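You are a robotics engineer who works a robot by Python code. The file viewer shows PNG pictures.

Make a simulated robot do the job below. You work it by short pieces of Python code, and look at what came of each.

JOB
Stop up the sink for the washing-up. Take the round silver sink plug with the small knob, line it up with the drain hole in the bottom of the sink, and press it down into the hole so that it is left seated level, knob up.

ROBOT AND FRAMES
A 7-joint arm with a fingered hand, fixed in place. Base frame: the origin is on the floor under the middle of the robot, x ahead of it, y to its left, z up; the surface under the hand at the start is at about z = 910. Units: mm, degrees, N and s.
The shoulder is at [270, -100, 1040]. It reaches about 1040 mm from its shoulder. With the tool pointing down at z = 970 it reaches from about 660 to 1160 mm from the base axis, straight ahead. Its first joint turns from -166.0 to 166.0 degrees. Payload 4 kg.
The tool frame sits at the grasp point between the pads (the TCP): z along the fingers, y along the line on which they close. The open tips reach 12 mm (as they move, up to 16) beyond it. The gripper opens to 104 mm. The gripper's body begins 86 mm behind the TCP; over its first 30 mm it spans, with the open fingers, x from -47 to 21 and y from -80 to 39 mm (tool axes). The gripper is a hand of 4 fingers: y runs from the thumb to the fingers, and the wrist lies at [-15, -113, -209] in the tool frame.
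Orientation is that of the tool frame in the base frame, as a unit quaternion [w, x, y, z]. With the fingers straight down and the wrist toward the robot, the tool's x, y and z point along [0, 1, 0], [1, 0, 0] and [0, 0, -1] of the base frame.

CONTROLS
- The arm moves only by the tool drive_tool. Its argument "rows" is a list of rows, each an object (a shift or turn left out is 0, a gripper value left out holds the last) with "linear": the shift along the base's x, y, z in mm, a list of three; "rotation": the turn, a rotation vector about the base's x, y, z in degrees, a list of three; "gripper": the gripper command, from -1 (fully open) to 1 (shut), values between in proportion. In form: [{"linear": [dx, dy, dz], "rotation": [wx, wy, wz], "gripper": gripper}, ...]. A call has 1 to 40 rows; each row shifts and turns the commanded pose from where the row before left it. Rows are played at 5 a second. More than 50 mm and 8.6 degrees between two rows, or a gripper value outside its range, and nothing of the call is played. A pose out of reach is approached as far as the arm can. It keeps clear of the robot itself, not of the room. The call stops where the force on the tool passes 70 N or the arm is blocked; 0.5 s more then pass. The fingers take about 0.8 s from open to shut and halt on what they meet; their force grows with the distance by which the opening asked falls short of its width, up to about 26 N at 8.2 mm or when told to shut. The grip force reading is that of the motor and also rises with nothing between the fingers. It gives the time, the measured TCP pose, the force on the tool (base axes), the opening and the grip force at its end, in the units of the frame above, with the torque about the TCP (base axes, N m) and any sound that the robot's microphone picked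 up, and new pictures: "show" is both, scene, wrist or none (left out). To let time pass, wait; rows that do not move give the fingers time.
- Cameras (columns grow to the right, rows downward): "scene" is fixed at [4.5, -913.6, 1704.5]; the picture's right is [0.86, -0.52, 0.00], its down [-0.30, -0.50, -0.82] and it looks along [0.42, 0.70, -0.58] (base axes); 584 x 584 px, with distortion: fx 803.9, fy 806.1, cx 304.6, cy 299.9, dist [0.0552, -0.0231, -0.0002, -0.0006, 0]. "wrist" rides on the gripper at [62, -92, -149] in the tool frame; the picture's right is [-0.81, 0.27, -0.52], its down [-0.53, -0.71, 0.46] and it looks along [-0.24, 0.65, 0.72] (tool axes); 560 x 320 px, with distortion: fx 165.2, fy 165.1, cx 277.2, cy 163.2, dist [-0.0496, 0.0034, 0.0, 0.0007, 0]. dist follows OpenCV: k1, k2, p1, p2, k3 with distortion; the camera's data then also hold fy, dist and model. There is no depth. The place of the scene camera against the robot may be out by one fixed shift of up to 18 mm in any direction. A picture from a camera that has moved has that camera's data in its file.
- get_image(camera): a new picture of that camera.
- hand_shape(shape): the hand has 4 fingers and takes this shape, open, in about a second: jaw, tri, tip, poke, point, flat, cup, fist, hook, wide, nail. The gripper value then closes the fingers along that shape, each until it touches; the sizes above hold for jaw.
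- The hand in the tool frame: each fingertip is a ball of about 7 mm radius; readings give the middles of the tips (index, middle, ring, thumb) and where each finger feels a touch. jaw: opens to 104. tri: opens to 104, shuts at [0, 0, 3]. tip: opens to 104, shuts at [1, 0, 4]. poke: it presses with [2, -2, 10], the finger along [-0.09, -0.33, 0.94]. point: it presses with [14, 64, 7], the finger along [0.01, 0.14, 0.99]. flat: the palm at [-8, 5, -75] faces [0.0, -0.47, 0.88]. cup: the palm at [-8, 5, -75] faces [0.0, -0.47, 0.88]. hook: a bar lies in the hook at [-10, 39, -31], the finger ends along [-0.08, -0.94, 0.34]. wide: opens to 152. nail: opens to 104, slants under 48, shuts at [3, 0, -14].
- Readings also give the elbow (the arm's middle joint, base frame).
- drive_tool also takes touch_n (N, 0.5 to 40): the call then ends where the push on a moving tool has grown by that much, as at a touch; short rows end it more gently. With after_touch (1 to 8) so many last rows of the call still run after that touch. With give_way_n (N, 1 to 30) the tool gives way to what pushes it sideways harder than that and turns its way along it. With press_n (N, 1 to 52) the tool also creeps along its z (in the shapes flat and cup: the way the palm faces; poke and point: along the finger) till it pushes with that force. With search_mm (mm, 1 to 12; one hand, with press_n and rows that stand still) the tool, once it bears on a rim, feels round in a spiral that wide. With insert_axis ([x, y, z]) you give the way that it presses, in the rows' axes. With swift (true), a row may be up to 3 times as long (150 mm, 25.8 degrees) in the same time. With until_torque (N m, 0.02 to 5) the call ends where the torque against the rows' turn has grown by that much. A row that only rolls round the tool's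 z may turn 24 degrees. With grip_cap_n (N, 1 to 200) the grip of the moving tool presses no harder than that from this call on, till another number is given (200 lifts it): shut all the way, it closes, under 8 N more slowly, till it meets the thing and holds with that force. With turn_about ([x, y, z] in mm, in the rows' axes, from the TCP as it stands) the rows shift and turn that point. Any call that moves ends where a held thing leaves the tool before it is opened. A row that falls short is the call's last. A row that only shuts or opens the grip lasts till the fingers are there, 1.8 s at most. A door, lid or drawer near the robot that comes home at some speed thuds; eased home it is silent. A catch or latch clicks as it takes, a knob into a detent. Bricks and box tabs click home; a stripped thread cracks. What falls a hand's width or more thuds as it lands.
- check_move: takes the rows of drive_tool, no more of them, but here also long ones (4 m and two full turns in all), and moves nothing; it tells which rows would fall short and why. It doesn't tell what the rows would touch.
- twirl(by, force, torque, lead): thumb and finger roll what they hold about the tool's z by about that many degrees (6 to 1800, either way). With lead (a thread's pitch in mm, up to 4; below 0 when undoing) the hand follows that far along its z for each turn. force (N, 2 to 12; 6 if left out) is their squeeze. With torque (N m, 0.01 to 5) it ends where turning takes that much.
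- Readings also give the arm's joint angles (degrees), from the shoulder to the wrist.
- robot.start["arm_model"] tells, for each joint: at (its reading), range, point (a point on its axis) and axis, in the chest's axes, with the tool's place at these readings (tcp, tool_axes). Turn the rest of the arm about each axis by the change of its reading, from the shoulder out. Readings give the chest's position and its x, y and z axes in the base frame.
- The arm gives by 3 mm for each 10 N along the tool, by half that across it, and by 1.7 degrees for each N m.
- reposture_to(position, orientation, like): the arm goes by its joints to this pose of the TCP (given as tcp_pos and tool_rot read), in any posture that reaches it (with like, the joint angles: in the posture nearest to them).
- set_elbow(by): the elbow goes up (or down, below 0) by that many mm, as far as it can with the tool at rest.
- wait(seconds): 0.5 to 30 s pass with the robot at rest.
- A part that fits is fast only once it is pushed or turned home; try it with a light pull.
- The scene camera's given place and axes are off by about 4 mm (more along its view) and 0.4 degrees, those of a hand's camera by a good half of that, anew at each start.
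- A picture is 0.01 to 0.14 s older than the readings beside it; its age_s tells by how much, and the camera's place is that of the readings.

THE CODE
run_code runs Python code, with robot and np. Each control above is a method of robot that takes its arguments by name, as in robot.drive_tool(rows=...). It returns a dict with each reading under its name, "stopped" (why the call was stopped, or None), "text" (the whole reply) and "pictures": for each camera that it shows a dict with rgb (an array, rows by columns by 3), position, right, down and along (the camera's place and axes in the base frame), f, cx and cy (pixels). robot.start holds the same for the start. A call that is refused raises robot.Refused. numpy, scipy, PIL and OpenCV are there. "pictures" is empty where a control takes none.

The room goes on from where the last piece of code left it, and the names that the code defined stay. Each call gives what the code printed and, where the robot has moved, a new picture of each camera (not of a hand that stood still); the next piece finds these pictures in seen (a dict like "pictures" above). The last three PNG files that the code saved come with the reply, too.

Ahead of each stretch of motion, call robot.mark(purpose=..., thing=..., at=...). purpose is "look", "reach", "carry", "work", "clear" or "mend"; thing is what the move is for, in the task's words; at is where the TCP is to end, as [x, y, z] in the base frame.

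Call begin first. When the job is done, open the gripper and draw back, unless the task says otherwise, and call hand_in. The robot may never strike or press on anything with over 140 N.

Request:
begin()

```text
The code runs in /workdir/runs/start0.
clock: 0.0
tcp_pos: [540.2, -295.2, 1106.2]
tool_rot: [-0.001, 0.707, 0.707, -0.001]
ft_force: [-0.1, 0.0, 0.0]
torque: [-0.01, 0.0, -0.03]
finger_gap: 103.6
grip_force: 0.1
shape: jaw
fingertips: [[5.6, 58.7, 2.7], [-11.2, 59.1, 4.8], [-27.6, 59.2, 0.4], [-0.1, -59.3, 2.0]]
joint angles: [12.6, -21.8, -30.8, 135.4, 22.8, 38.2, -59.1]
elbow: [144.0, -92.0, 1445.2]
chest position: [270.1, -0.9, 1038.1]
chest axes: [[1.0, -0.0002, -0.0012], [0.0002, 1.0, 0.0011], [0.0012, -0.0011, 1.0]]
at 0 s; pictures: scene, wrist
```

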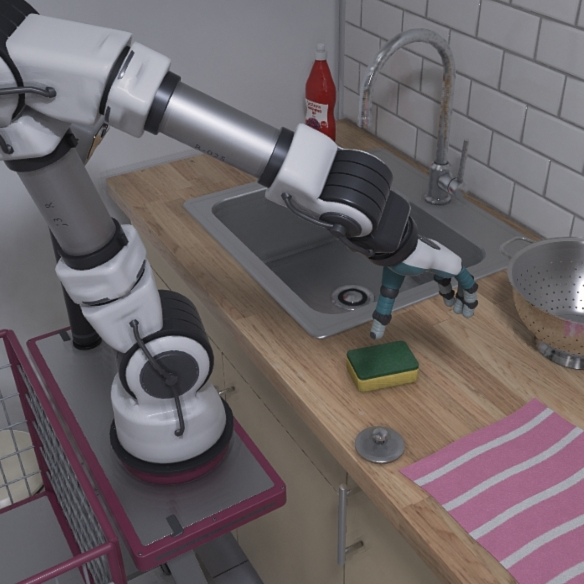

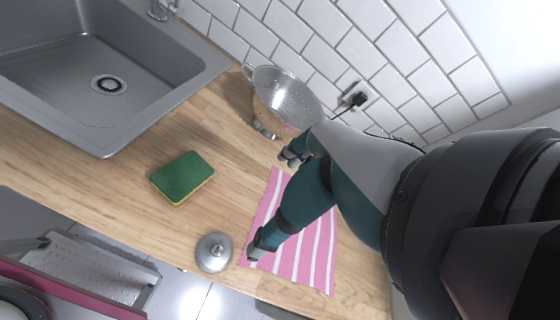

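```python
import cv2, json
from PIL import Image
print(robot.start.keys())
for k,v in robot.start.items():
    if k not in ('pictures','text'): print(k, v)
for c,p in robot.start['pictures'].items():
    print(c, {k:v for k,v in p.items() if k!='rgb'})
S0=robot.start['pictures']['scene']; W0=robot.start['pictures']['wrist']
def crop(p,x0,y0,x1,y1,s,name):
    im=Image.fromarray(p['rgb'][y0:y1,x0:x1]).resize(((x1-x0)*s,(y1-y0)*s),Image.BICUBIC); im.save(name); return im
crop(S0,340,410,420,480,12,'a.png')
crop(S0,310,260,400,330,11,'b.png')
crop(W0,0,0,560,320,3,'c.png')
```

```text
dict_keys(['stopped', 'text', 'clock', 'tcp_pos', 'tool_rot', 'ft_force', 'torque', 'finger_gap', 'grip_force', 'shape', 'fingertips', 'joint angles', 'elbow', 'chest position', 'chest axes', 'pictures', 'arm_model'])
stopped None
clock 0.0
tcp_pos [540.2, -295.2, 1106.2]
tool_rot [-0.001, 0.707, 0.707, -0.001]
ft_force [-0.1, 0.0, 0.0]
torque [-0.01, 0.0, -0.03]
finger_gap 103.6
grip_force 0.1
shape jaw
fingertips [[5.6, 58.7, 2.7], [-11.2, 59.1, 4.8], [-27.6, 59.2, 0.4], [-0.1, -59.3, 2.0]]
joint angles [12.6, -21.8, -30.8, 135.4, 22.8, 38.2, -59.1]
elbow [144.0, -92.0, 1445.2]
chest position [270.1, -0.9, 1038.1]
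chest axes [[1.0, -0.0002, -0.0012], [0.0002, 1.0, 0.0011], [0.0012, -0.0011, 1.0]]
arm_model {'at': [12.61, -21.81, -30.78, 135.36, 22.85, 38.2, -59.12], 'range': [[-164.0, 164.0], [-84.0, 118.0], [-147.0, 147.0], [2.0, 147.0], [-164.0, 164.0], [-115.0, 115.0], [-172.0, 172.0]], 'point': [[-1.1, -99.0, -142.9], [-1.3, -98.9, 1.1], [-47.6, -88.4, 119.2], [-128.8, -91.0, 407.4], [-32.6, -171.8, 390.3], [153.3, -307.7, 279.1], [195.5, -307.8, 223.3]], 'axis': [[0.0012, -0.0011, -1.0], [0.2183, 0.9759, -0.0008], [-0.3637, 0.0821, 0.9279], [0.651, 0.7349, 0.1901], [0.7269, -0.5314, -0.4349], [0.6848, 0.5136, 0.517], [0.603, -0.001, -0.7977]], 'slides': [False, False, False, False, False, False, False], 'tcp': [267.0, -293.0, 70.0], 'tool_axes': [[0.0003, 1.0, -0.0011], [1.0, -0.0003, 0.0015], [0.0015, -0.0011, -1.0]]}
scene {'position': array([   4.5, -913.6, 1704.5]), 'right': array([ 0.8568, -0.5156,  0.    ]), 'down': array([-0.2986, -0.4962, -0.8152]), 'along': array([ 0.4203,  0.6985, -0.5791]), 'f': 803.9, 'cx': 304.6, 'cy': 299.9, 'fy': 806.1, 'dist': array([ 0.0552, -0.0231, -0.0002, -0.0006,  0.    ]), 'model': 'radial', 'age_s': 0.058}
wrist {'position': array([ 448. , -233.6, 1255.5]), 'right': array([ 0.2761, -0.8106,  0.5165]), 'down': array([-0.7146, -0.5325, -0.4536]), 'along': array([ 0.6427, -0.2438, -0.7263]), 'f': 165.2, 'cx': 277.2, 'cy': 163.2, 'fy': 165.1, 'dist': array([-0.0496,  0.0034,  0.    ,  0.0007,  0.    ]), 'model': 'radial', 'age_s': 0.03}
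at 0 s; pictures: a.png, b.png, c.png
```

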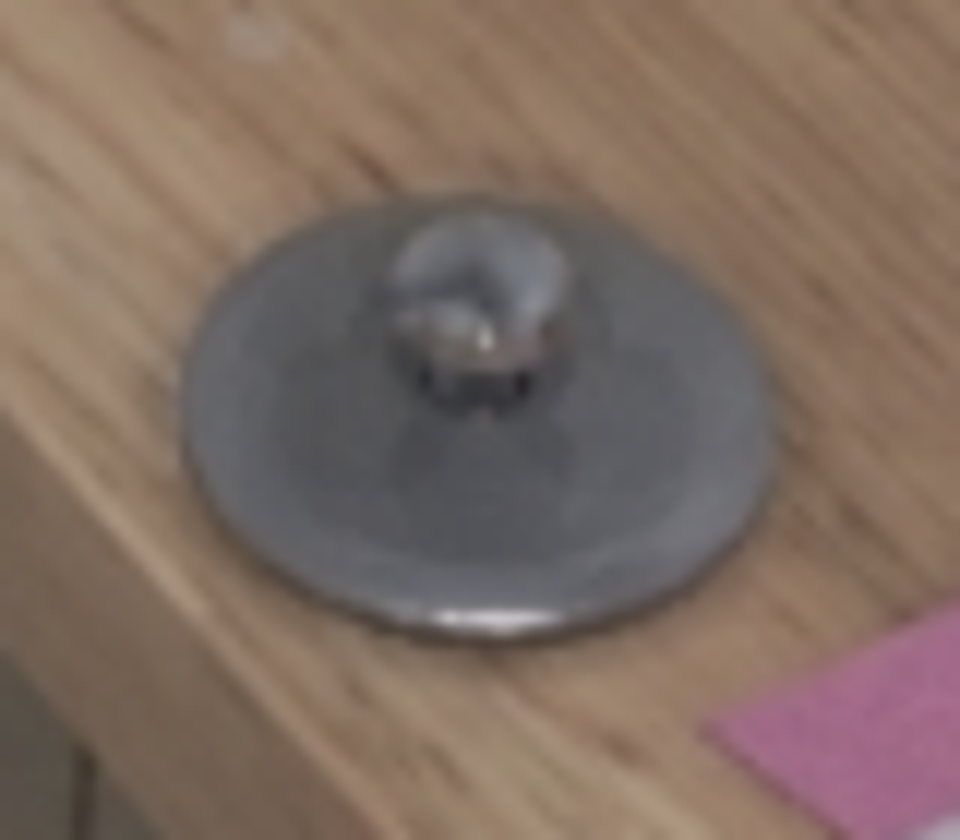

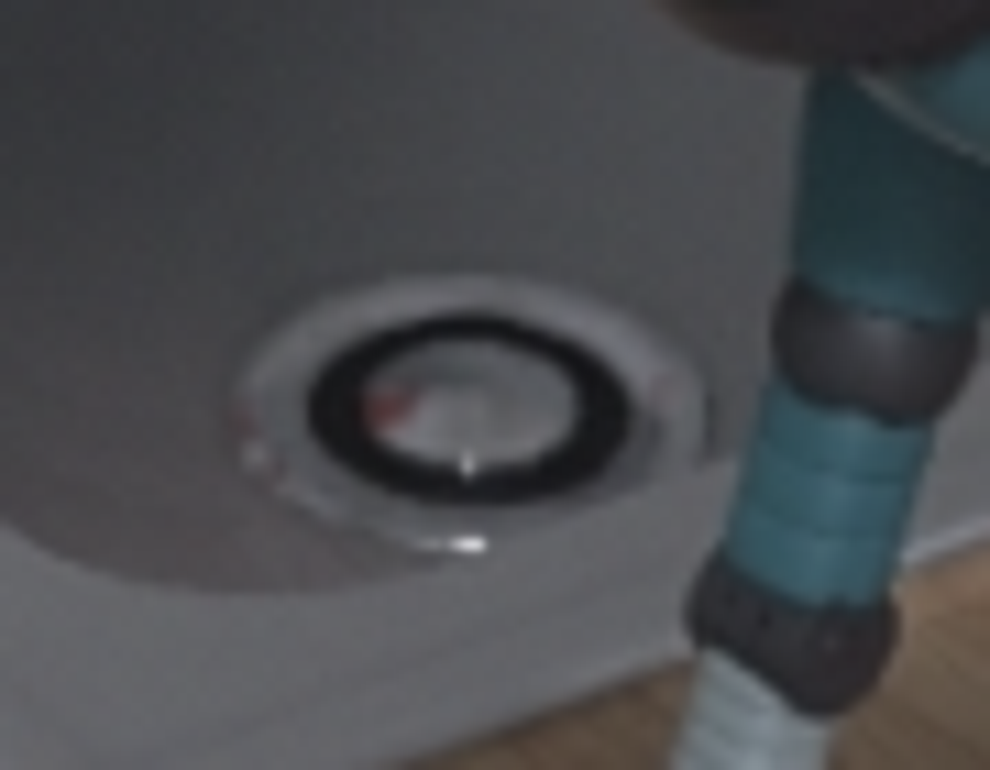

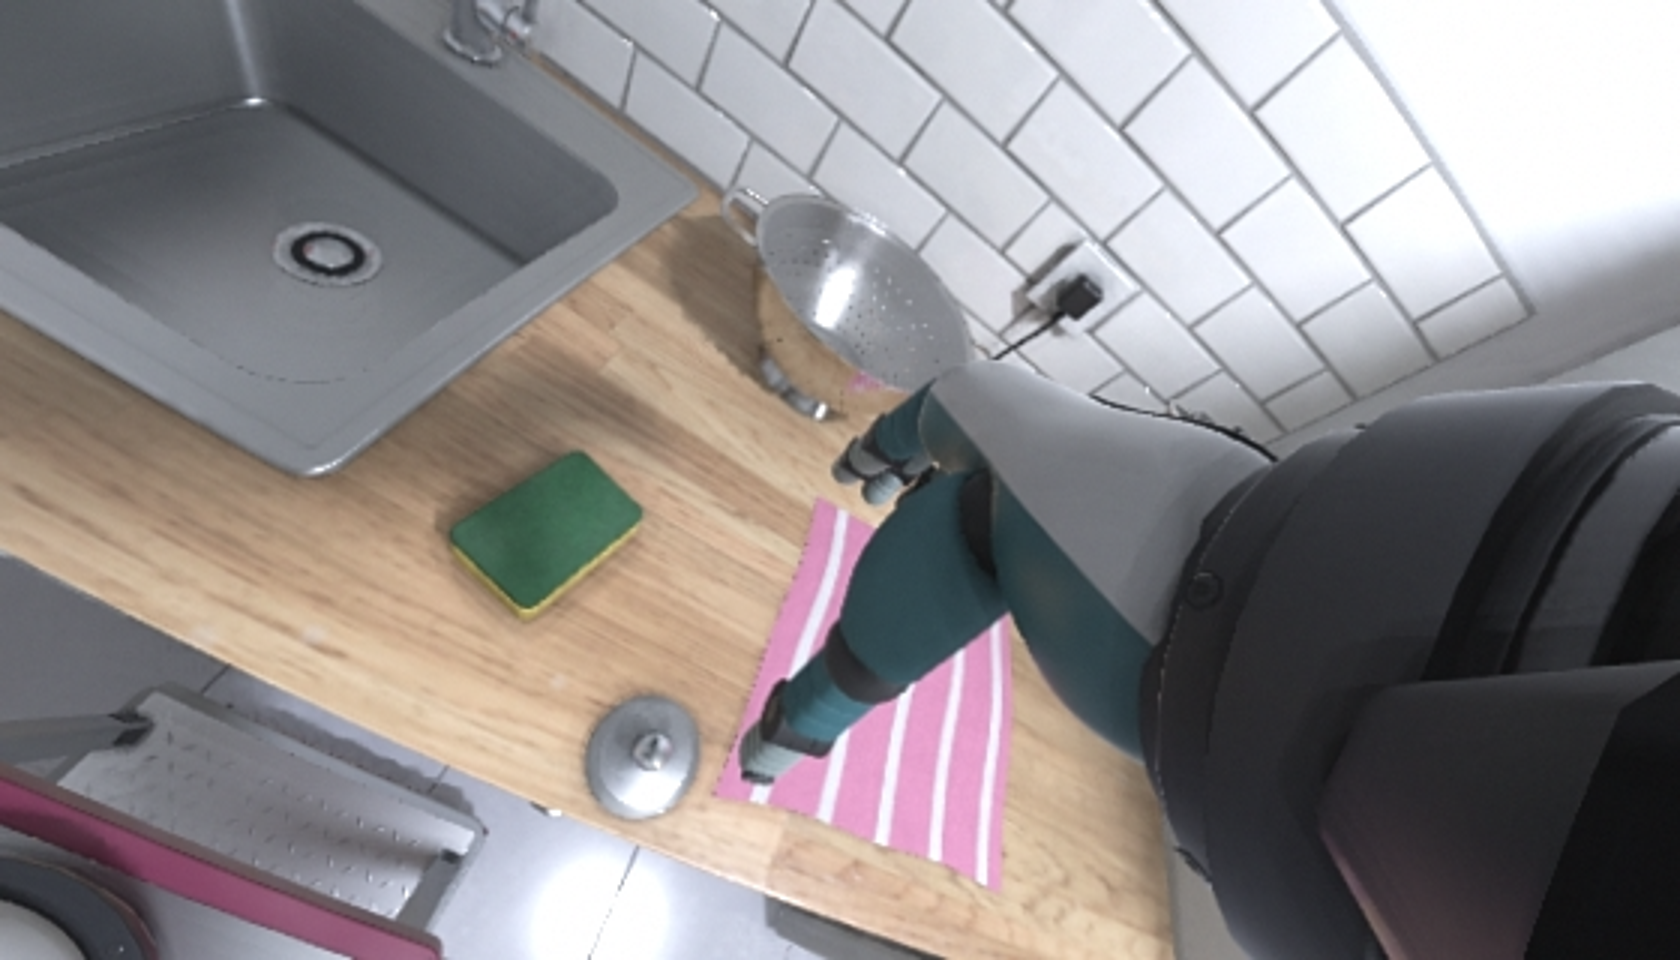

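```python
from scipy.spatial.transform import Rotation as Rot
def Kd(p): return np.array([[p['f'],0,p['cx']],[0,p['fy'],p['cy']],[0,0,1.]]), np.array(p['dist'],float)
def Rm(p): return np.array([p['right'],p['down'],p['along']],float)
def ray(p,u,v):
    K,d=Kd(p)
    n=cv2.undistortPointsIter(np.array([[[u,v]]],float),K,d,None,None,(cv2.TERM_CRITERIA_COUNT|cv2.TERM_CRITERIA_EPS,100,1e-10))[0,0]
    r=Rm(p).T@np.array([n[0],n[1],1]); return np.array(p['position'],float), r/np.linalg.norm(r)
def proj(p,P):
    K,d=Kd(p); P=np.atleast_2d(np.array(P,float))
    c=(P-p['position'])@Rm(p).T
    return cv2.projectPoints(c,np.zeros(3),np.zeros(3),K,d)[0][:,0]
def onz(p,u,v,z):
    o,r=ray(p,u,v); return o+r*(z-o[2])/r[2]
def tri(*obs):
    A=np.zeros((3,3));b=np.zeros(3);rs=[]
    for p,u,v in obs:
        o,r=ray(p,u,v);M=np.eye(3)-np.outer(r,r);A+=M;b+=M@o;rs.append((o,M))
    X=np.linalg.solve(A,b); return X.round(1),[round(np.linalg.norm(M@(X-o)),1) for o,M in rs]
def c2(x,y,x0,y0,s): return (x0+(x+.5)/s-.5, y0+(y+.5)/s-.5)
print('knob',tri((S0,*c2(480,290,340,410,12)),(W0,*c2(653,750,0,0,3))))
print('disc',tri((S0,*c2(480,418,340,410,12)),(W0,*c2(642,757,0,0,3))))
print('drain',tri((S0,*c2(470,410,310,260,11)),(W0,*c2(328,253,0,0,3))))
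print('towel corner',tri((S0,*c2(705,725,340,410,12)),(W0,*c2(718,795,0,0,3))))
print('sink corner',tri((S0,320,337),(W0,*c2(313,477,0,0,3))))
crop(W0,185,222,245,282,16,'a.png')
crop(W0,80,60,140,110,16,'b.png')
crop(S0,160,0,584,424,3,'c.png')
```

```text
knob (array([ 492.5, -297.7,  930.5]), [np.float64(0.3), np.float64(0.3)])
disc (array([ 491.1, -298.2,  911.2]), [np.float64(2.2), np.float64(2.2)])
drain (array([803.6, 222.8, 727.6]), [np.float64(1.8), np.float64(1.8)])
towel corner (array([ 486.6, -350.3,  913. ]), [np.float64(0.1), np.float64(0.1)])
sink corner (array([545.4, -56.1, 912.4]), [np.float64(3.3), np.float64(3.3)])
at 0 s; pictures: a.png, b.png, c.png
```

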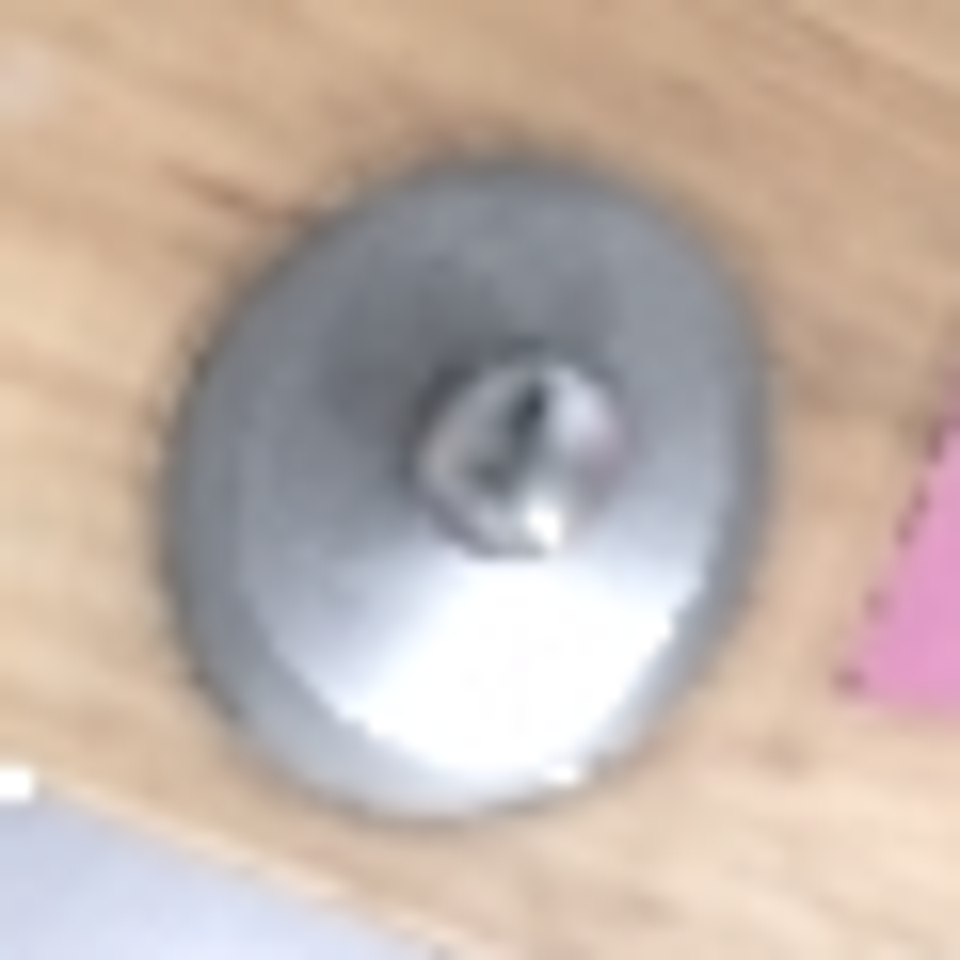

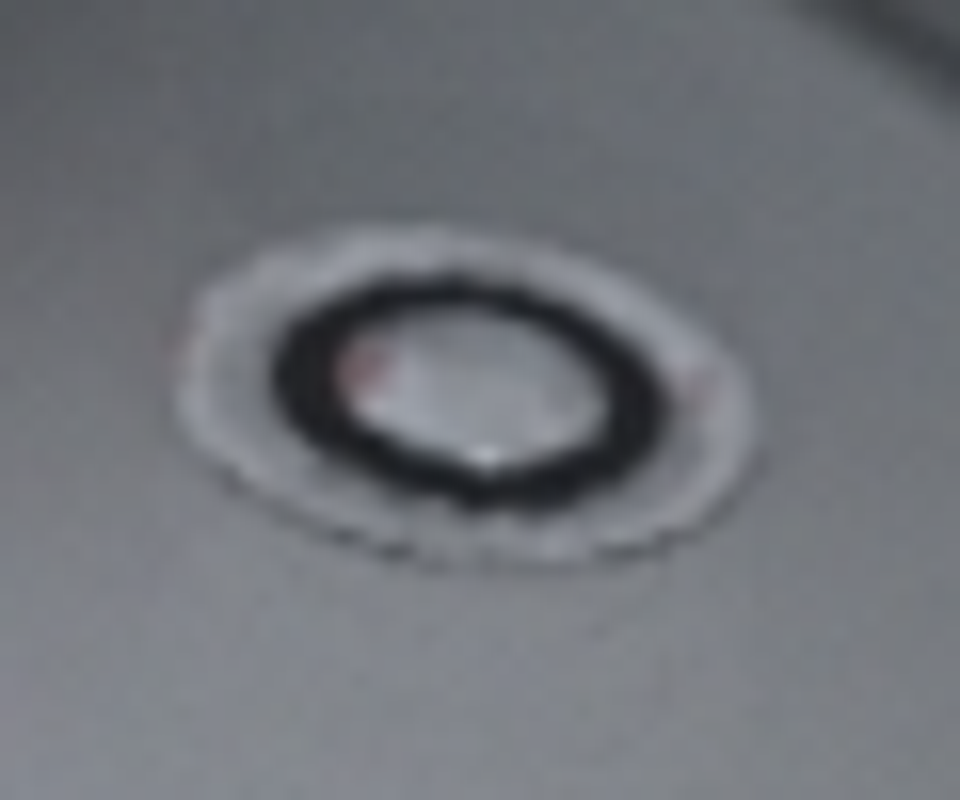

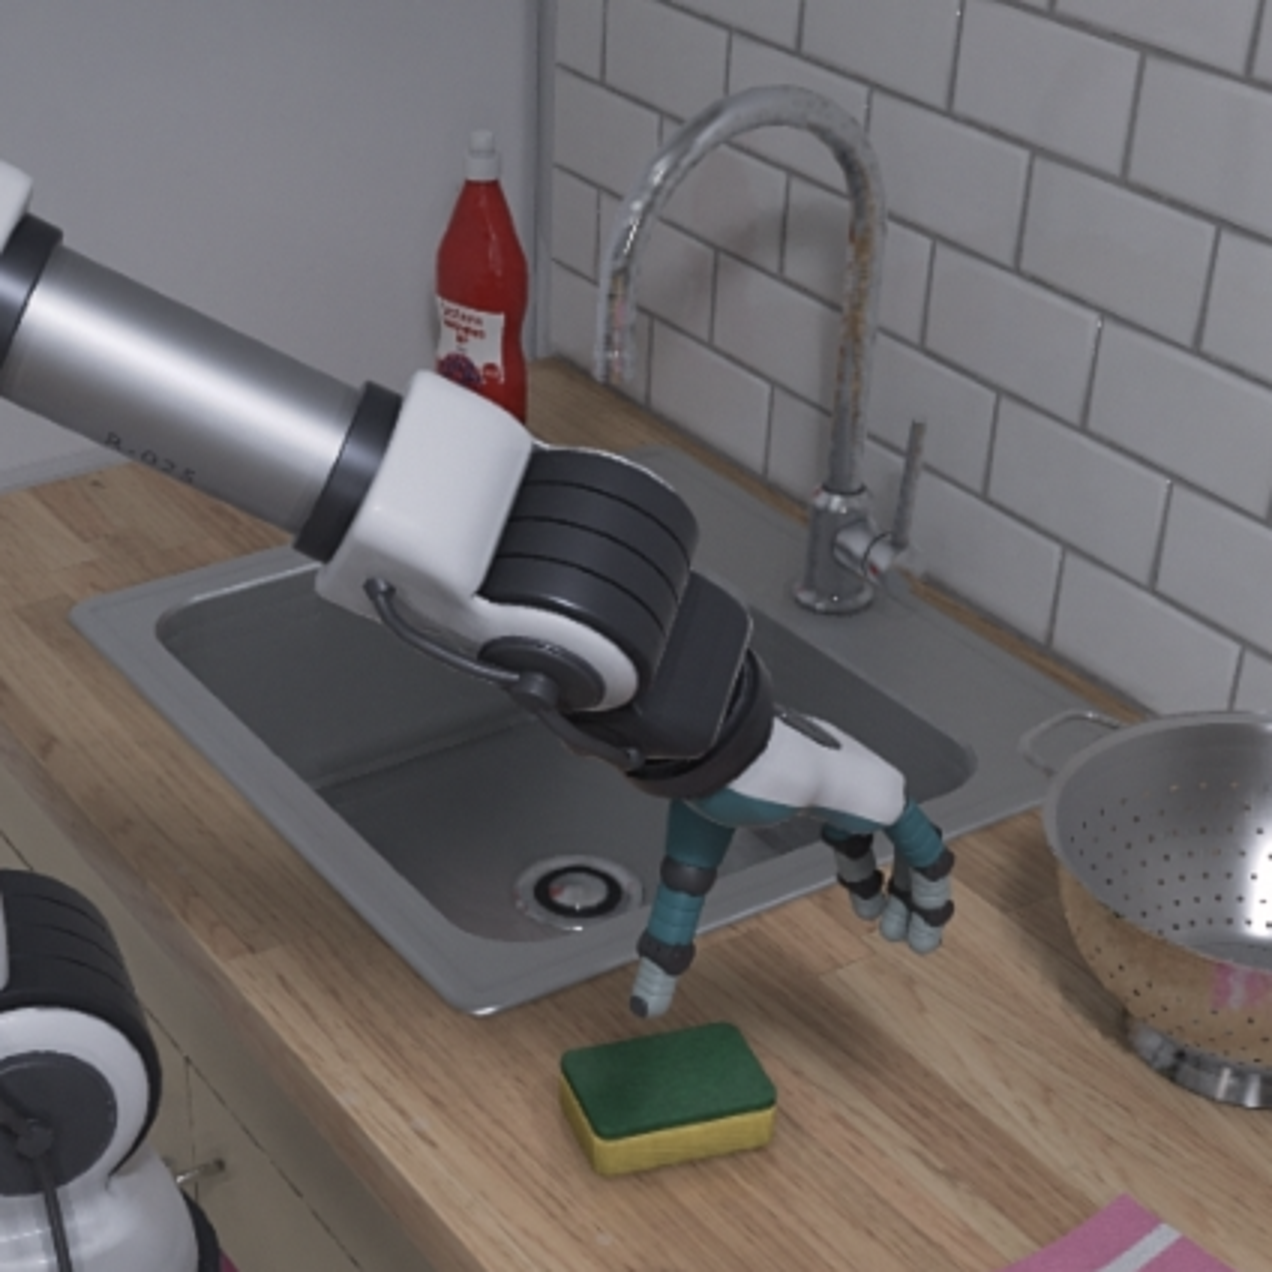

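```python
def s3(x,y): return c2(x,y,160,0,3)
def w3(x,y): return c2(x,y,0,0,3)
print('scene inner rim')
for q in [(158,625),(175,607),(310,567),(180,668),(300,785),(435,922),(480,938),(560,935),(760,865),(940,800),(975,762),(950,730),(700,575)]:
    print(q,onz(S0,*s3(*q),912).round(0))
print('outer')
for q in [(70,612),(480,1015),(1040,805),(660,448)]:
    print(q,onz(S0,*s3(*q),912).round(0))
print('wrist inner rim')
for q in [(0,222),(120,300),(250,372),(310,382),(370,365),(520,265),(605,213),(617,195),(600,172),(360,0)]:
    print(q,onz(W0,*w3(*q),912).round(0))
print('floor')
for q in [(0,168),(130,128),(255,100),(400,185),(520,262)]:
    print(q,onz(W0,*w3(*q),728).round(0))
print('tap base',tri((S0,*s3(835,595)),(W0,*w3(473,45))), onz(S0,*s3(835,595),912))
# spout end, assuming the same y as the base
def ony(p,u,v,y):
    o,r=ray(p,u,v); return o+r*(y-o[1])/r[1]
yb=onz(S0,*s3(835,595),912)[1]
for q in [(613,380),(620,240),(770,100),(865,200)]:
    print('tap',q,ony(S0,*s3(*q),yb).round(0))
# plug outline
pw=[(165,520),(185,380),(280,250),(400,178),(520,160),(640,185),(740,290),(770,430),(745,590),(650,730),(540,805),(430,825),(300,790),(200,690)]
ps=[(180,410),(215,310),(330,215),(470,192),(620,218),(740,315),(778,425),(740,535),(630,615),(490,645),(340,615),(220,520)]
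def circ(P):
    P=np.array(P)[:,:2];A=np.c_[2*P,np.ones(len(P))];s=np.linalg.lstsq(A,(P**2).sum(1),rcond=None)[0];r=np.sqrt(s[2]+s[0]**2+s[1]**2);return s[:2].round(1),r.round(1),np.std(np.linalg.norm(P-s[:2],axis=1)).round(2)
for z in (910,915,920,925):
    print(z,circ([onz(W0,*c2(*q,185,222,16),z) for q in pw]),circ([onz(S0,*c2(*q,340,410,12),z) for q in ps]))
for z in (925,930,935,940,945):
    print(z,onz(W0,*c2(520,455,185,222,16),z).round(1),onz(S0,*c2(480,292,340,410,12),z).round(1))
```

```text
scene inner rim
(158, 625) [585. 413. 912.]
(175, 607) [606. 430. 912.]
(310, 567) [713. 434. 912.]
(180, 668) [572. 353. 912.]
(300, 785) [572. 188. 912.]
(435, 922) [569.  25. 912.]
(480, 938) [583.  -1. 912.]
(560, 935) [622. -22. 912.]
(760, 865) [759. -24. 912.]
(940, 800) [894. -25. 912.]
(975, 762) [940.  -3. 912.]
(950, 730) [952.  34. 912.]
(700, 575) [941. 283. 912.]
outer
(70, 612) [541. 460. 912.]
(480, 1015) [546. -60. 912.]
(1040, 805) [941. -60. 912.]
(660, 448) [1037.  466.  912.]
wrist inner rim
(0, 222) [577. 168. 912.]
(120, 300) [574.  94. 912.]
(250, 372) [577.  18. 912.]
(310, 382) [591.  -7. 912.]
(370, 365) [621. -19. 912.]
(520, 265) [771. -17. 912.]
(605, 213) [896. -18. 912.]
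(617, 195) [932.  -8. 912.]
(600, 172) [948.  23. 912.]
(360, 0) [951. 298. 912.]
floor
(0, 168) [689. 437. 728.]
(130, 128) [800. 445. 728.]
(255, 100) [929. 442. 728.]
(400, 185) [944. 265. 728.]
(520, 262) [948. 102. 728.]
tap base (array([1013.1,  223. ,  904.9]), [np.float64(1.3), np.float64(1.3)]) [1002.6053271   210.71283068  912.        ]
tap (613, 380) [ 807.  211. 1112.]
tap (620, 240) [ 807.  211. 1199.]
tap (770, 100) [ 910.  211. 1262.]
tap (865, 200) [ 991.  211. 1188.]
910 (array([ 491.2, -298.4]), np.float64(34.3), np.float64(0.44)) (array([ 494.6, -297. ]), np.float64(34.6), np.float64(0.87))
915 (array([ 490.6, -297.5]), np.float64(33.8), np.float64(0.43)) (array([ 491.5, -300.9]), np.float64(34.3), np.float64(0.86))
920 (array([ 490. , -296.5]), np.float64(33.3), np.float64(0.43)) (array([ 488.4, -304.7]), np.float64(34.1), np.float64(0.86))
925 (array([ 489.4, -295.6]), np.float64(32.8), np.float64(0.42)) (array([ 485.3, -308.6]), np.float64(33.9), np.float64(0.85))
925 [ 492.4 -298.4  925. ] [ 496.1 -293.6  925. ]
930 [ 491.8 -297.4  930. ] [ 492.9 -297.6  930. ]
935 [ 491.1 -296.4  935. ] [ 489.8 -301.6  935. ]
940 [ 490.4 -295.5  940. ] [ 486.6 -305.5  940. ]
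945 [ 489.7 -294.5  945. ] [ 483.5 -309.5  945. ]
at 0 s; pictures: none, as the robot has not moved
```

```python
def qR(q): return Rot.from_quat([q[1],q[2],q[3],q[0]])
Rdown=Rot.from_matrix(np.array([[0,1,0],[1,0,0],[0,0,-1.]]).T)
def Ryaw(a): return Rot.from_rotvec([0,0,np.radians(a)])*Rdown
def row(p0,R0,p1,R1,g=None):
    d={'linear':[float(x) for x in np.array(p1)-p0],'rotation':[float(x) for x in (R1*R0.inv()).as_rotvec(degrees=True)]}
    if g is not None: d['gripper']=float(g)
    return d
p0=np.array(robot.start['tcp_pos']);R0=qR(robot.start['tool_rot'])
for a in (0,20,30,45,60,75):
    pts=[(p0,R0),([491,-298,985],Ryaw(a)),([491,-298,930],Ryaw(a)),([491,-298,985],Ryaw(a)),([700,80,975],Ryaw(a)),([804,223,800],Ryaw(a)),([804,223,735],Ryaw(a))]
    rows=[row(np.array(A[0],float),A[1],B[0],B[1]) for A,B in zip(pts,pts[1:])]
    r=robot.check_move(rows=rows)
    print(a,r['text'])
print(r.keys())
```

```text
0 would fall short: row 1, 2, 3, 4, 5, 6 (row 1: joint 4 at its end (1 is at the shoulder); short by 35.0 mm and 0.0 degrees; another posture of the arm reaches the last pose)
fingertips at the last pose, as now bent (base frame): [[860.0, 230.0, 734.0], [861.0, 213.0, 733.0], [861.0, 196.0, 737.0], [743.0, 224.0, 735.0]]
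20 would fall short: row 2, 3, 4, 5, 6 (row 2: joint 4 at its end (1 is at the shoulder); short by 34.0 mm and 0.0 degrees; another posture of the arm reaches the last pose)
fingertips at the last pose, as now bent (base frame): [[855.0, 249.0, 734.0], [862.0, 234.0, 733.0], [868.0, 218.0, 737.0], [747.0, 204.0, 735.0]]
30 would fall short: row 4, 5, 6 (row 4: joint 4 at its end (1 is at the shoulder); short by 373.0 mm and 0.0 degrees; another posture of the arm reaches the last pose)
fingertips at the last pose, as now bent (base frame): [[850.0, 258.0, 734.0], [859.0, 244.0, 733.0], [868.0, 229.0, 737.0], [751.0, 194.0, 735.0]]
45 every row is in reach
fingertips at the last pose, as now bent (base frame): [[839.0, 269.0, 734.0], [852.0, 258.0, 733.0], [864.0, 246.0, 737.0], [761.0, 182.0, 735.0]]
60 every row is in reach
fingertips at the last pose, as now bent (base frame): [[826.0, 277.0, 734.0], [842.0, 270.0, 733.0], [856.0, 261.0, 737.0], [773.0, 173.0, 735.0]]
75 every row is in reach
fingertips at the last pose, as now bent (base frame): [[812.0, 282.0, 734.0], [828.0, 278.0, 733.0], [845.0, 274.0, 737.0], [787.0, 167.0, 735.0]]
dict_keys(['stopped', 'text', 'every row is in reach', 'fingertips at the last pose, as now bent (base frame)', 'pictures'])
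at 0 s; pictures: scene, wrist
```

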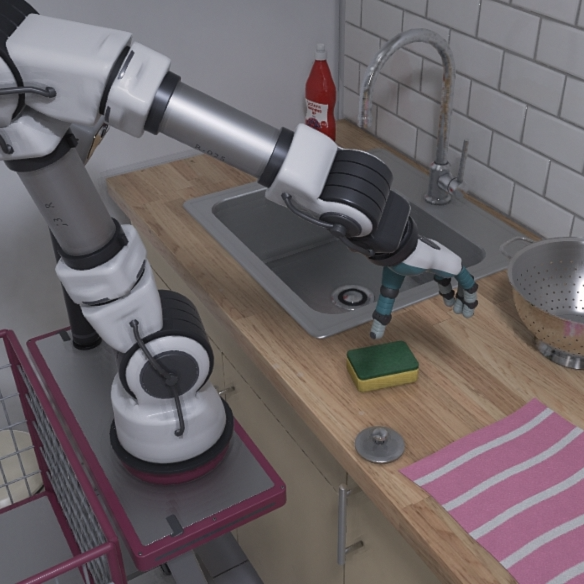

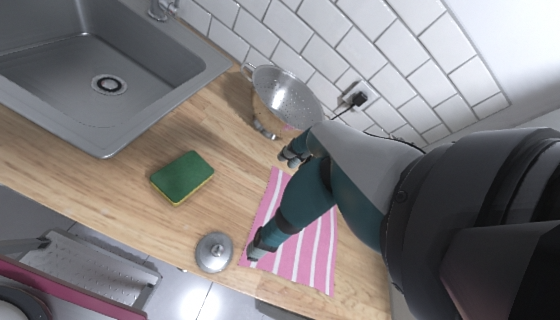

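```python
am=robot.start['arm_model']; Cp=np.array(robot.start['chest position']); Ca=np.array(robot.start['chest axes']).T
def fk(q):
    Rt=np.eye(3);t=np.zeros(3);pts=[];axs=[]
    for i in range(7):
        p=np.array(am['point'][i]);a=np.array(am['axis'][i]);a=a/np.linalg.norm(a)
        pts.append(Ca@(Rt@p+t)+Cp);axs.append(Ca@Rt@a)
        Ri=Rot.from_rotvec(a*np.radians(q[i]-am['at'][i])).as_matrix()
        t=t+Rt@(p-Ri@p);Rt=Rt@Ri
    return Ca@(Rt@np.array(am['tcp'])+t)+Cp, Rot.from_matrix(Ca@Rt@np.array(am['tool_axes']).T), np.array(pts),np.array(axs)
def ik(q,p,R):
    q=np.array(q,float)
    for it in range(60):
        P,Rc,pts,axs=fk(q)
        e=np.r_[(np.array(p)-P)/300,(R*Rc.inv()).as_rotvec()]
        if np.linalg.norm(e)<1e-4:break
        J=np.array([np.r_[np.cross(axs[i],P-pts[i])/300,axs[i]] for i in range(7)]).T
        q+=np.degrees(J.T@np.linalg.solve(J@J.T+1e-4*np.eye(6),e))*0.7
    return q
from scipy.spatial.transform import Slerp
tap=np.array([[807,215,z] for z in range(1110,1200,15)]+[[900-93*np.cos(t),215,1180+85*np.sin(t)] for t in np.linspace(0,np.pi,15)])
def segd(P,a,b):
    t=np.clip((P-a)@(b-a)/((b-a)@(b-a)),0,1);return np.linalg.norm(P-a-np.outer(t,b-a),axis=1).min()
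rim=np.array([[572,y,912] for y in range(-20,435,10)]+[[x,-20,912] for x in range(572,950,10)])
def sim(way,q):
    for A,B in zip(way,way[1:]):
        sl=Slerp([0,1],Rot.concatenate([A[1],B[1]]));dm=[1e9,1e9]
        for s in np.linspace(0,1,12)[1:]:
            p=np.array(A[0])*(1-s)+np.array(B[0])*s;q=ik(q,p,sl(s));P,Rc,pts,axs=fk(q)
            ch=[pts[3],pts[4],pts[5],pts[6],P+Rc.apply([-10,-20,-90]),P]
            dm[0]=min(dm[0],min(segd(tap,a,b) for a,b in zip(ch,ch[1:])))
            dm[1]=min(dm[1],min(segd(rim,a,b) for a,b in zip(ch,ch[1:])))
        print(np.round(B[0]),'q',q.round(0),'elbow',pts[3].round(0),'j6',pts[5].round(0),'j7',pts[6].round(0),'tap,rim',np.round(dm))
    return q
for a,b in ((45,45),(45,25),(45,10),(55,30)):
    print(a,b)
    sim([(p0,R0),([491,-298,985],Ryaw(a)),([491,-298,930],Ryaw(a)),([500,-290,1000],Ryaw(a)),([720,60,985],Ryaw(b)),([770,160,900],Ryaw(b)),([804,223,800],Ryaw(b)),([804,223,745],Ryaw(b))],am['at'])
```

```text
45 45
[ 491 -298  985] q [ -12.   11.  -79.  138.   49.   68. -145.] elbow [ 362. -121. 1454.] j6 [ 421. -389. 1194.] j7 [ 451. -359. 1138.] tap,rim [578. 299.]
[ 491 -298  930] q [   2.   23.  -69.  142.   59.   69. -159.] elbow [ 444. -142. 1425.] j6 [ 421. -389. 1139.] j7 [ 451. -359. 1083.] tap,rim [557. 290.]
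[ 500 -290 1000] q [ -22.    4.  -84.  138.   44.   63. -136.] elbow [ 314. -125. 1462.] j6 [ 430. -381. 1209.] j7 [ 460. -351. 1153.] tap,rim [561. 289.]
[720  60 985] q [ -49.   13.  -43.  129.   75.   30. -100.] elbow [ 369.  -27. 1447.] j6 [ 650.  -31. 1194.] j7 [ 6.800e+02 -1.000e+00  1.138e+03] tap,rim [202.  77.]
[770 160 900] q [ -49.   30.  -34.  120.   98.   29. -110.] elbow [ 445.   69. 1388.] j6 [ 700.   69. 1109.] j7 [ 730.   99. 1053.] tap,rim [144. 110.]
[804 223 800] q [ -50.   47.  -30.  111.  115.   30. -118.] elbow [ 499.  140. 1305.] j6 [ 734.  132. 1009.] j7 [764. 162. 953.] tap,rim [140. 176.]
[804 223 745] q [ -50.   54.  -31.  110.  124.   34. -124.] elbow [ 517.  165. 1262.] j6 [734. 132. 954.] j7 [764. 162. 898.] tap,rim [142. 158.]
45 25
[ 491 -298  985] q [ -12.   11.  -79.  138.   49.   68. -145.] elbow [ 362. -121. 1454.] j6 [ 421. -389. 1194.] j7 [ 451. -359. 1138.] tap,rim [578. 299.]
[ 491 -298  930] q [   2.   23.  -69.  142.   59.   69. -159.] elbow [ 444. -142. 1425.] j6 [ 421. -389. 1139.] j7 [ 451. -359. 1083.] tap,rim [557. 290.]
[ 500 -290 1000] q [ -22.    4.  -84.  138.   44.   63. -136.] elbow [ 314. -125. 1462.] j6 [ 430. -381. 1209.] j7 [ 460. -351. 1153.] tap,rim [561. 289.]
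[720  60 985] q [-49.   9. -36. 132.  72.  12. -78.] elbow [ 351.  -42. 1453.] j6 [ 6.240e+02 -1.000e+00  1.194e+03] j7 [ 662.   16. 1138.] tap,rim [202.  77.]
[770 160 900] q [ -52.   29.  -32.  123.  114.   13. -106.] elbow [ 428.   71. 1395.] j6 [ 674.   99. 1109.] j7 [ 712.  116. 1053.] tap,rim [143. 110.]
[804 223 800] q [ -57.   47.  -34.  113.  129.   20. -110.] elbow [ 469.  168. 1303.] j6 [ 708.  162. 1009.] j7 [746. 179. 953.] tap,rim [144. 167.]
[804 223 745] q [ -59.   56.  -37.  112.  137.   25. -113.] elbow [ 479.  203. 1252.] j6 [708. 162. 954.] j7 [746. 179. 898.] tap,rim [150. 137.]
45 10
[ 491 -298  985] q [ -12.   11.  -79.  138.   49.   68. -145.] elbow [ 362. -121. 1454.] j6 [ 421. -389. 1194.] j7 [ 451. -359. 1138.] tap,rim [578. 299.]
[ 491 -298  930] q [   2.   23.  -69.  142.   59.   69. -159.] elbow [ 444. -142. 1425.] j6 [ 421. -389. 1139.] j7 [ 451. -359. 1083.] tap,rim [557. 290.]
[ 500 -290 1000] q [ -22.    4.  -84.  138.   44.   63. -136.] elbow [ 314. -125. 1462.] j6 [ 430. -381. 1209.] j7 [ 460. -351. 1153.] tap,rim [561. 289.]
[720  60 985] q [-67.  11. -51. 133.  35.   5. -24.] elbow [ 337.  -17. 1451.] j6 [ 611.   26. 1194.] j7 [ 652.   33. 1138.] tap,rim [201.  77.]
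[770 160 900] q [-50.  27. -24. 122.  43.  -3. -22.] elbow [ 428.   62. 1400.] j6 [ 661.  126. 1109.] j7 [ 702.  133. 1053.] tap,rim [141. 110.]
[804 223 800] q [-45.  43. -14. 112.  44. -10. -18.] elbow [ 499.  116. 1325.] j6 [ 695.  189. 1009.] j7 [736. 196. 953.] tap,rim [141. 157.]
[804 223 745] q [-40.  49.  -7. 111.  39. -16. -15.] elbow [ 537.  116. 1290.] j6 [695. 189. 954.] j7 [736. 196. 898.] tap,rim [151. 130.]
55 30
[ 491 -298  985] q [  -7.   14.  -74.  136.   46.   73. -151.] elbow [ 385. -124. 1448.] j6 [ 438. -399. 1194.] j7 [ 462. -365. 1138.] tap,rim [578. 299.]
[ 491 -298  930] q [   3.   24.  -66.  139.   54.   72. -164.] elbow [ 454. -146. 1420.] j6 [ 438. -399. 1139.] j7 [ 462. -365. 1083.] tap,rim [550. 290.]
[ 500 -290 1000] q [ -13.   10.  -76.  135.   44.   71. -145.] elbow [ 355. -120. 1456.] j6 [ 447. -391. 1209.] j7 [ 471. -357. 1153.] tap,rim [554. 289.]
[720  60 985] q [-53.  10. -42. 132.  76.  17. -87.] elbow [ 353.  -33. 1451.] j6 [ 629.  -10. 1194.] j7 [ 666.   11. 1138.] tap,rim [203.  77.]
[770 160 900] q [ -54.   30.  -35.  122.  108.   19. -105.] elbow [ 428.   78. 1392.] j6 [ 679.   90. 1109.] j7 [ 716.  111. 1053.] tap,rim [144. 110.]
[804 223 800] q [ -57.   48.  -35.  113.  125.   23. -111.] elbow [ 473.  167. 1301.] j6 [ 713.  153. 1009.] j7 [750. 174. 953.] tap,rim [144. 172.]
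[804 223 745] q [ -58.   56.  -37.  111.  134.   29. -115.] elbow [ 485.  200. 1252.] j6 [713. 153. 954.] j7 [750. 174. 898.] tap,rim [149. 141.]
at 0 s; pictures: none, as the robot has not moved
```

```python
robot.mark(purpose='reach',thing='sink plug',at=[491,-298,932])
r=robot.hand_shape(shape='tri'); print(r['text'])
```

```text
clock: 0.9
tcp_pos: [540.5, -294.8, 1106.2]
tool_rot: [-0.001, 0.707, 0.707, -0.001]
ft_force: [0.2, -0.3, -0.8]
torque: [-0.01, 0.01, 0.02]
finger_gap: 102.2
grip_force: 0.0
shape: tri
fingertips: [[8.6, 58.1, 3.5], [-9.5, 59.2, 4.5], [-24.9, -6.6, -50.0], [-0.1, -59.3, 2.0]]
joint angles: [12.6, -21.8, -30.7, 135.3, 22.8, 38.3, -59.0]
elbow: [142.3, -95.5, 1449.0]
chest position: [270.1, -0.8, 1038.1]
chest axes: [[1.0, 0.0, -0.0012], [0.0, 1.0, 0.0011], [0.0012, -0.0011, 1.0]]
at 1 s; pictures: scene, wrist
```

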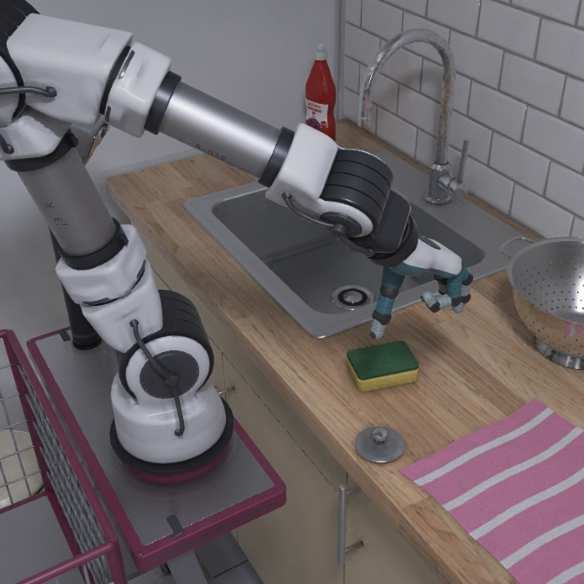

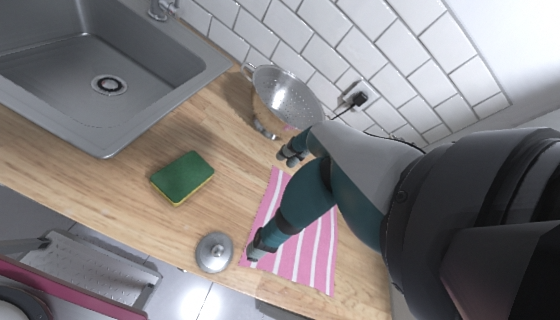

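```python
cur=r
cmd_p=np.array(r['tcp_pos'],float); cmd_R=qR(r['tool_rot'])
def ease(n):
    s=np.linspace(0,1,n+1); return 0.5*s+0.5*(3*s**2-2*s**3)
def go(p,R=None,n=6,g0=None,g1=None,tail=0,**kw):
    global cmd_p,cmd_R,cur
    R=cmd_R if R is None else R
    p=np.array(p,float); s=ease(n); rv=(R*cmd_R.inv()).as_rotvec(degrees=True); rows=[]
    for i in range(n):
        d={'linear':((p-cmd_p)*(s[i+1]-s[i])).tolist(),'rotation':(rv*(s[i+1]-s[i])).tolist()}
        if g1 is not None: d['gripper']=float(g1 if g0 is None else g0+(g1-g0)*s[i+1])
        rows.append(d)
    rows+=[{'linear':[0,0,0]}]*tail
    cur=robot.drive_tool(rows=rows,**kw); print(cur['text'])
    if cur['stopped']: cmd_p=np.array(cur['tcp_pos'],float); cmd_R=qR(cur['tool_rot'])
    else: cmd_p=p; cmd_R=R
    return cur
r=go([491,-298,972],Ryaw(45),n=9,g0=-1,g1=0.1,show='both')
S1=r['pictures']['scene'];W1=r['pictures']['wrist'];r1=r
print({k:v for k,v in W1.items() if k!='rgb'})
print(proj(W1,[[491,-298,931]]))
crop(W1,190,160,330,300,7,'a.png');crop(S1,320,360,440,480,8,'b.png')
```

```text
clock: 3.8
tcp_pos: [489.2, -295.6, 971.5]
tool_rot: [0.003, 0.384, 0.924, 0.001]
ft_force: [-0.1, -0.4, -0.2]
torque: [0.03, 0.01, 0.01]
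finger_gap: 46.2
grip_force: 0.0
shape: tri
fingertips: [[7.8, 31.2, 3.9], [-9.5, 30.6, 4.2], [-24.8, -7.1, -55.7], [0.2, -30.7, 2.9]]
joint angles: [-7.7, 11.5, -75.7, 139.9, 49.9, 66.7, -147.2]
elbow: [365.1, -125.6, 1456.2]
joints allow a turn about the tool's z of: [10.0, -180.0]
chest position: [270.3, -1.0, 1038.0]
chest axes: [[1.0, 0.0, -0.0014], [0.0, 1.0, 0.0012], [0.0014, -0.0012, 1.0]]
{'position': array([ 381.4, -317.2, 1120.7]), 'right': array([ 0.7657, -0.3797,  0.5192]), 'down': array([-0.1277, -0.8808, -0.4559]), 'along': array([ 0.6304,  0.2829, -0.7229]), 'f': 165.2, 'cx': 277.2, 'cy': 163.2, 'fy': 165.1, 'dist': array([-0.0496,  0.0034,  0.    ,  0.0007,  0.    ]), 'model': 'radial', 'age_s': 0.034}
[[260.21546072 206.37533773]]
at 4 s; pictures: scene, wrist, a.png, b.png
```

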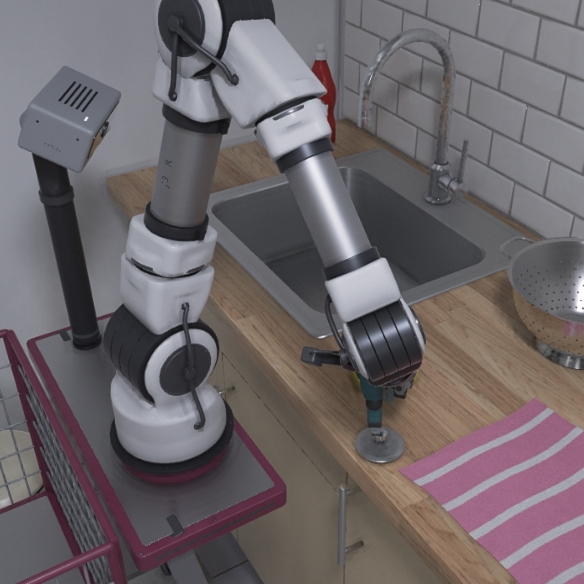

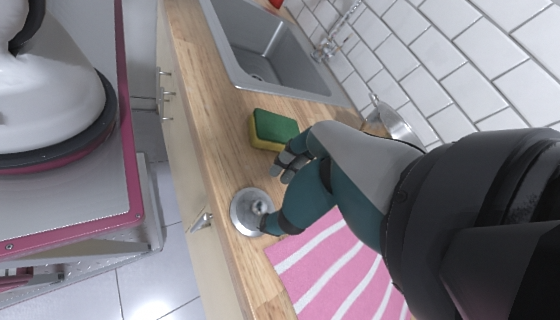

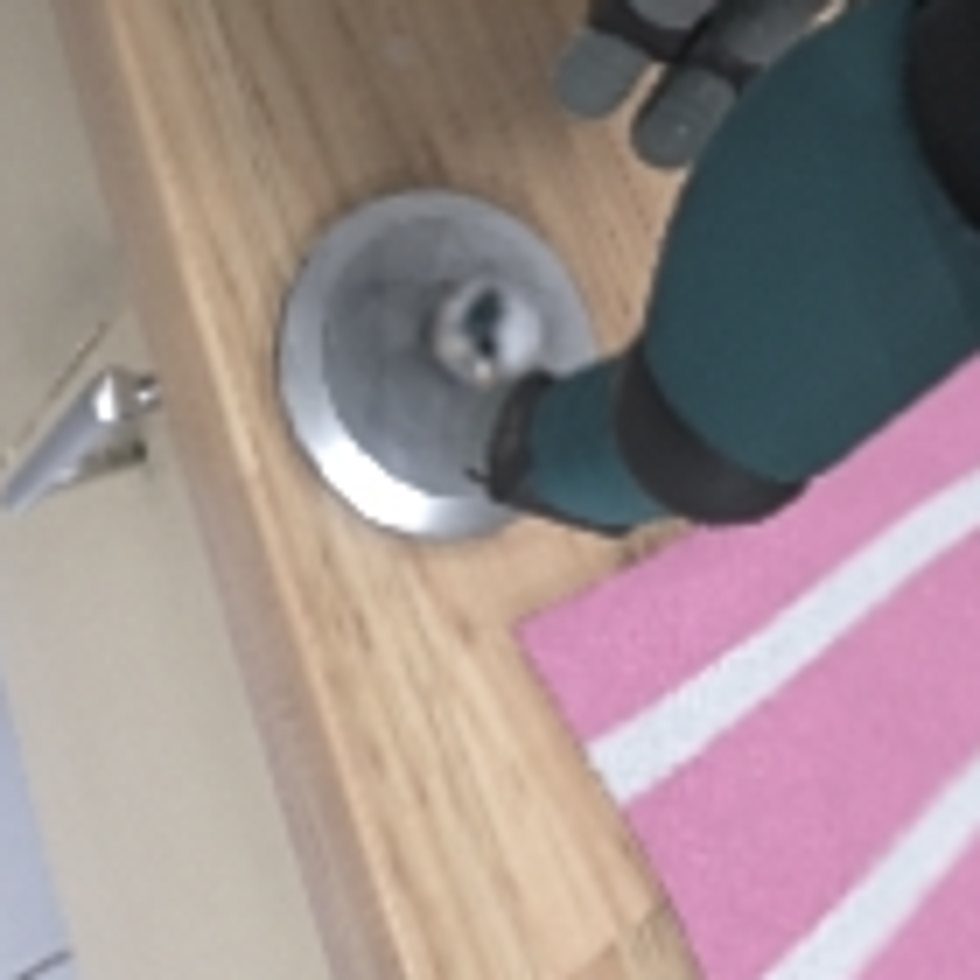

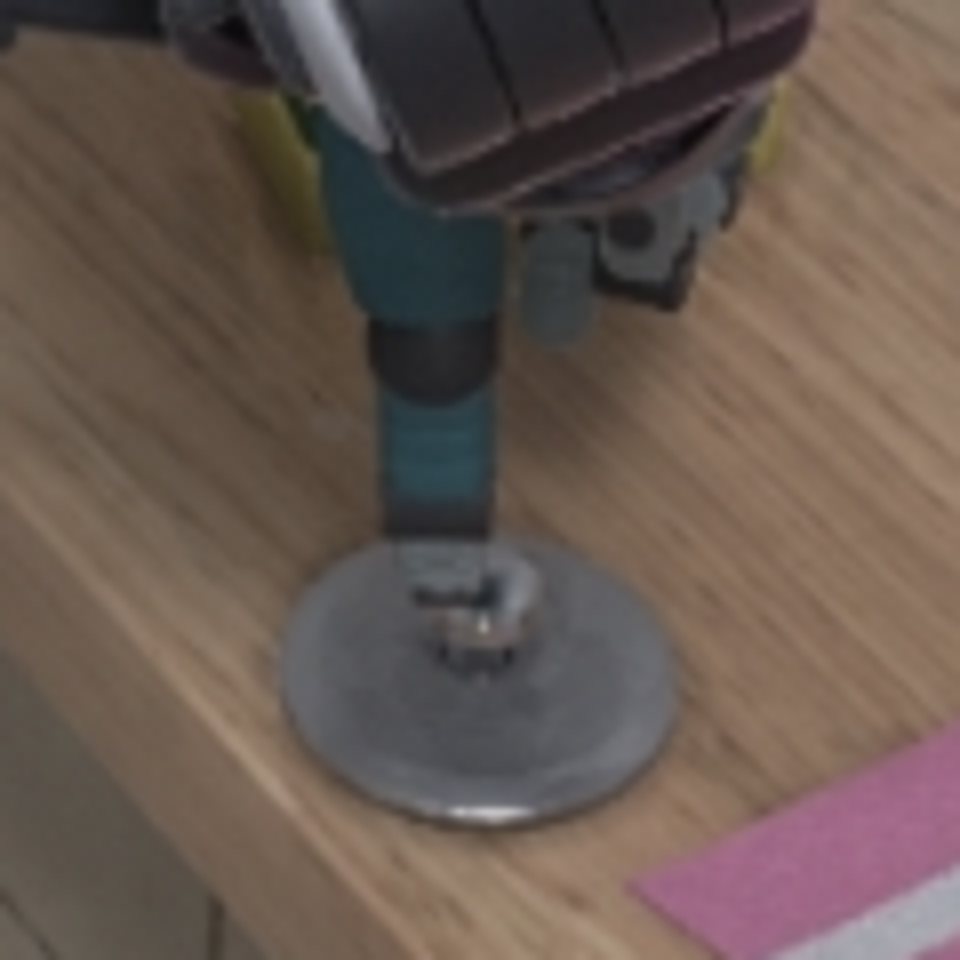

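```python
W1b=robot.get_image(camera='wrist'); print(W1b['text'])
W1b=W1b['pictures']['wrist']; print(W1b['position'],W1b['along'])
k0=c2(520,455,185,222,16); k1=c2(488,330,190,160,7); ks=c2(480,292,340,410,12)
print('knob ww',tri((W0,*k0),(W1,*k1)),'all',tri((W0,*k0),(W1,*k1),(S0,*ks)))
print('towel',tri((W0,*c2(840,690,185,222,16)),(W1,*c2(515,625,190,160,7))))
p1=[(280,360),(295,285),(350,212),(430,188),(510,215),(570,285),(592,350),(505,522),(440,541),(370,520),(305,450)]
p1i=[(322,340),(340,265),(400,220),(470,220),(345,430),(400,480),(460,498)]
for z in (905,910,915,920,925):
    print(z,circ([onz(W0,*c2(*q,185,222,16),z) for q in pw]),circ([onz(W1,*c2(*q,190,160,7),z) for q in p1]),circ([onz(W1,*c2(*q,190,160,7),z) for q in p1i]))
# fingertip check
def tool2base(r,v): return np.array(r['tcp_pos'])+qR(r['tool_rot']).apply(v)
tips=tool2base(r1,np.array(r1['fingertips']))
print('tips W',(proj(W1,tips)-[190,160]+.5)*7-.5)
print('tips S',(proj(S1,tips)-[320,360]+.5)*8-.5)
crop(W1b,222,178,286,242,16,'a.png')
```

```text
taken
[ 381.4 -317.2 1120.7] [ 0.6304  0.2829 -0.7229]
knob ww (array([ 492. , -297.8,  927. ]), [np.float64(0.3), np.float64(0.3)]) all (array([ 491.8, -297.7,  929.5]), [np.float64(0.1), np.float64(1.2), np.float64(1.2)])
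towel (array([ 486. , -348.3,  908.6]), [np.float64(0.0), np.float64(0.0)])
905 (array([ 491.9, -299.4]), np.float64(34.8), np.float64(0.44)) (array([ 493.8, -297.1]), np.float64(34.7), np.float64(0.55)) (array([ 496. , -296.7]), np.float64(28.6), np.float64(0.34))
910 (array([ 491.2, -298.4]), np.float64(34.3), np.float64(0.44)) (array([ 491.2, -297.6]), np.float64(33.9), np.float64(0.54)) (array([ 493.3, -297.2]), np.float64(27.9), np.float64(0.34))
915 (array([ 490.6, -297.5]), np.float64(33.8), np.float64(0.43)) (array([ 488.6, -298. ]), np.float64(33.1), np.float64(0.52)) (array([ 490.7, -297.6]), np.float64(27.2), np.float64(0.33))
920 (array([ 490. , -296.5]), np.float64(33.3), np.float64(0.43)) (array([ 485.9, -298.5]), np.float64(32.3), np.float64(0.51)) (array([ 488. , -298.1]), np.float64(26.6), np.float64(0.32))
925 (array([ 489.4, -295.6]), np.float64(32.8), np.float64(0.42)) (array([ 483.3, -299. ]), np.float64(31.5), np.float64(0.5)) (array([ 485.4, -298.6]), np.float64(25.9), np.float64(0.31))
tips W [[597.34344665  85.67288051]
 [674.30549346 139.00955586]
 [964.97368954 251.5204953 ]
 [520.61739123 433.3222939 ]]
tips S [[452.29018569 297.56076291]
 [553.13924911 317.99960758]
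 [631.53184908 210.01399657]
 [432.788816   555.23081212]]
at 4 s; pictures: a.png
```

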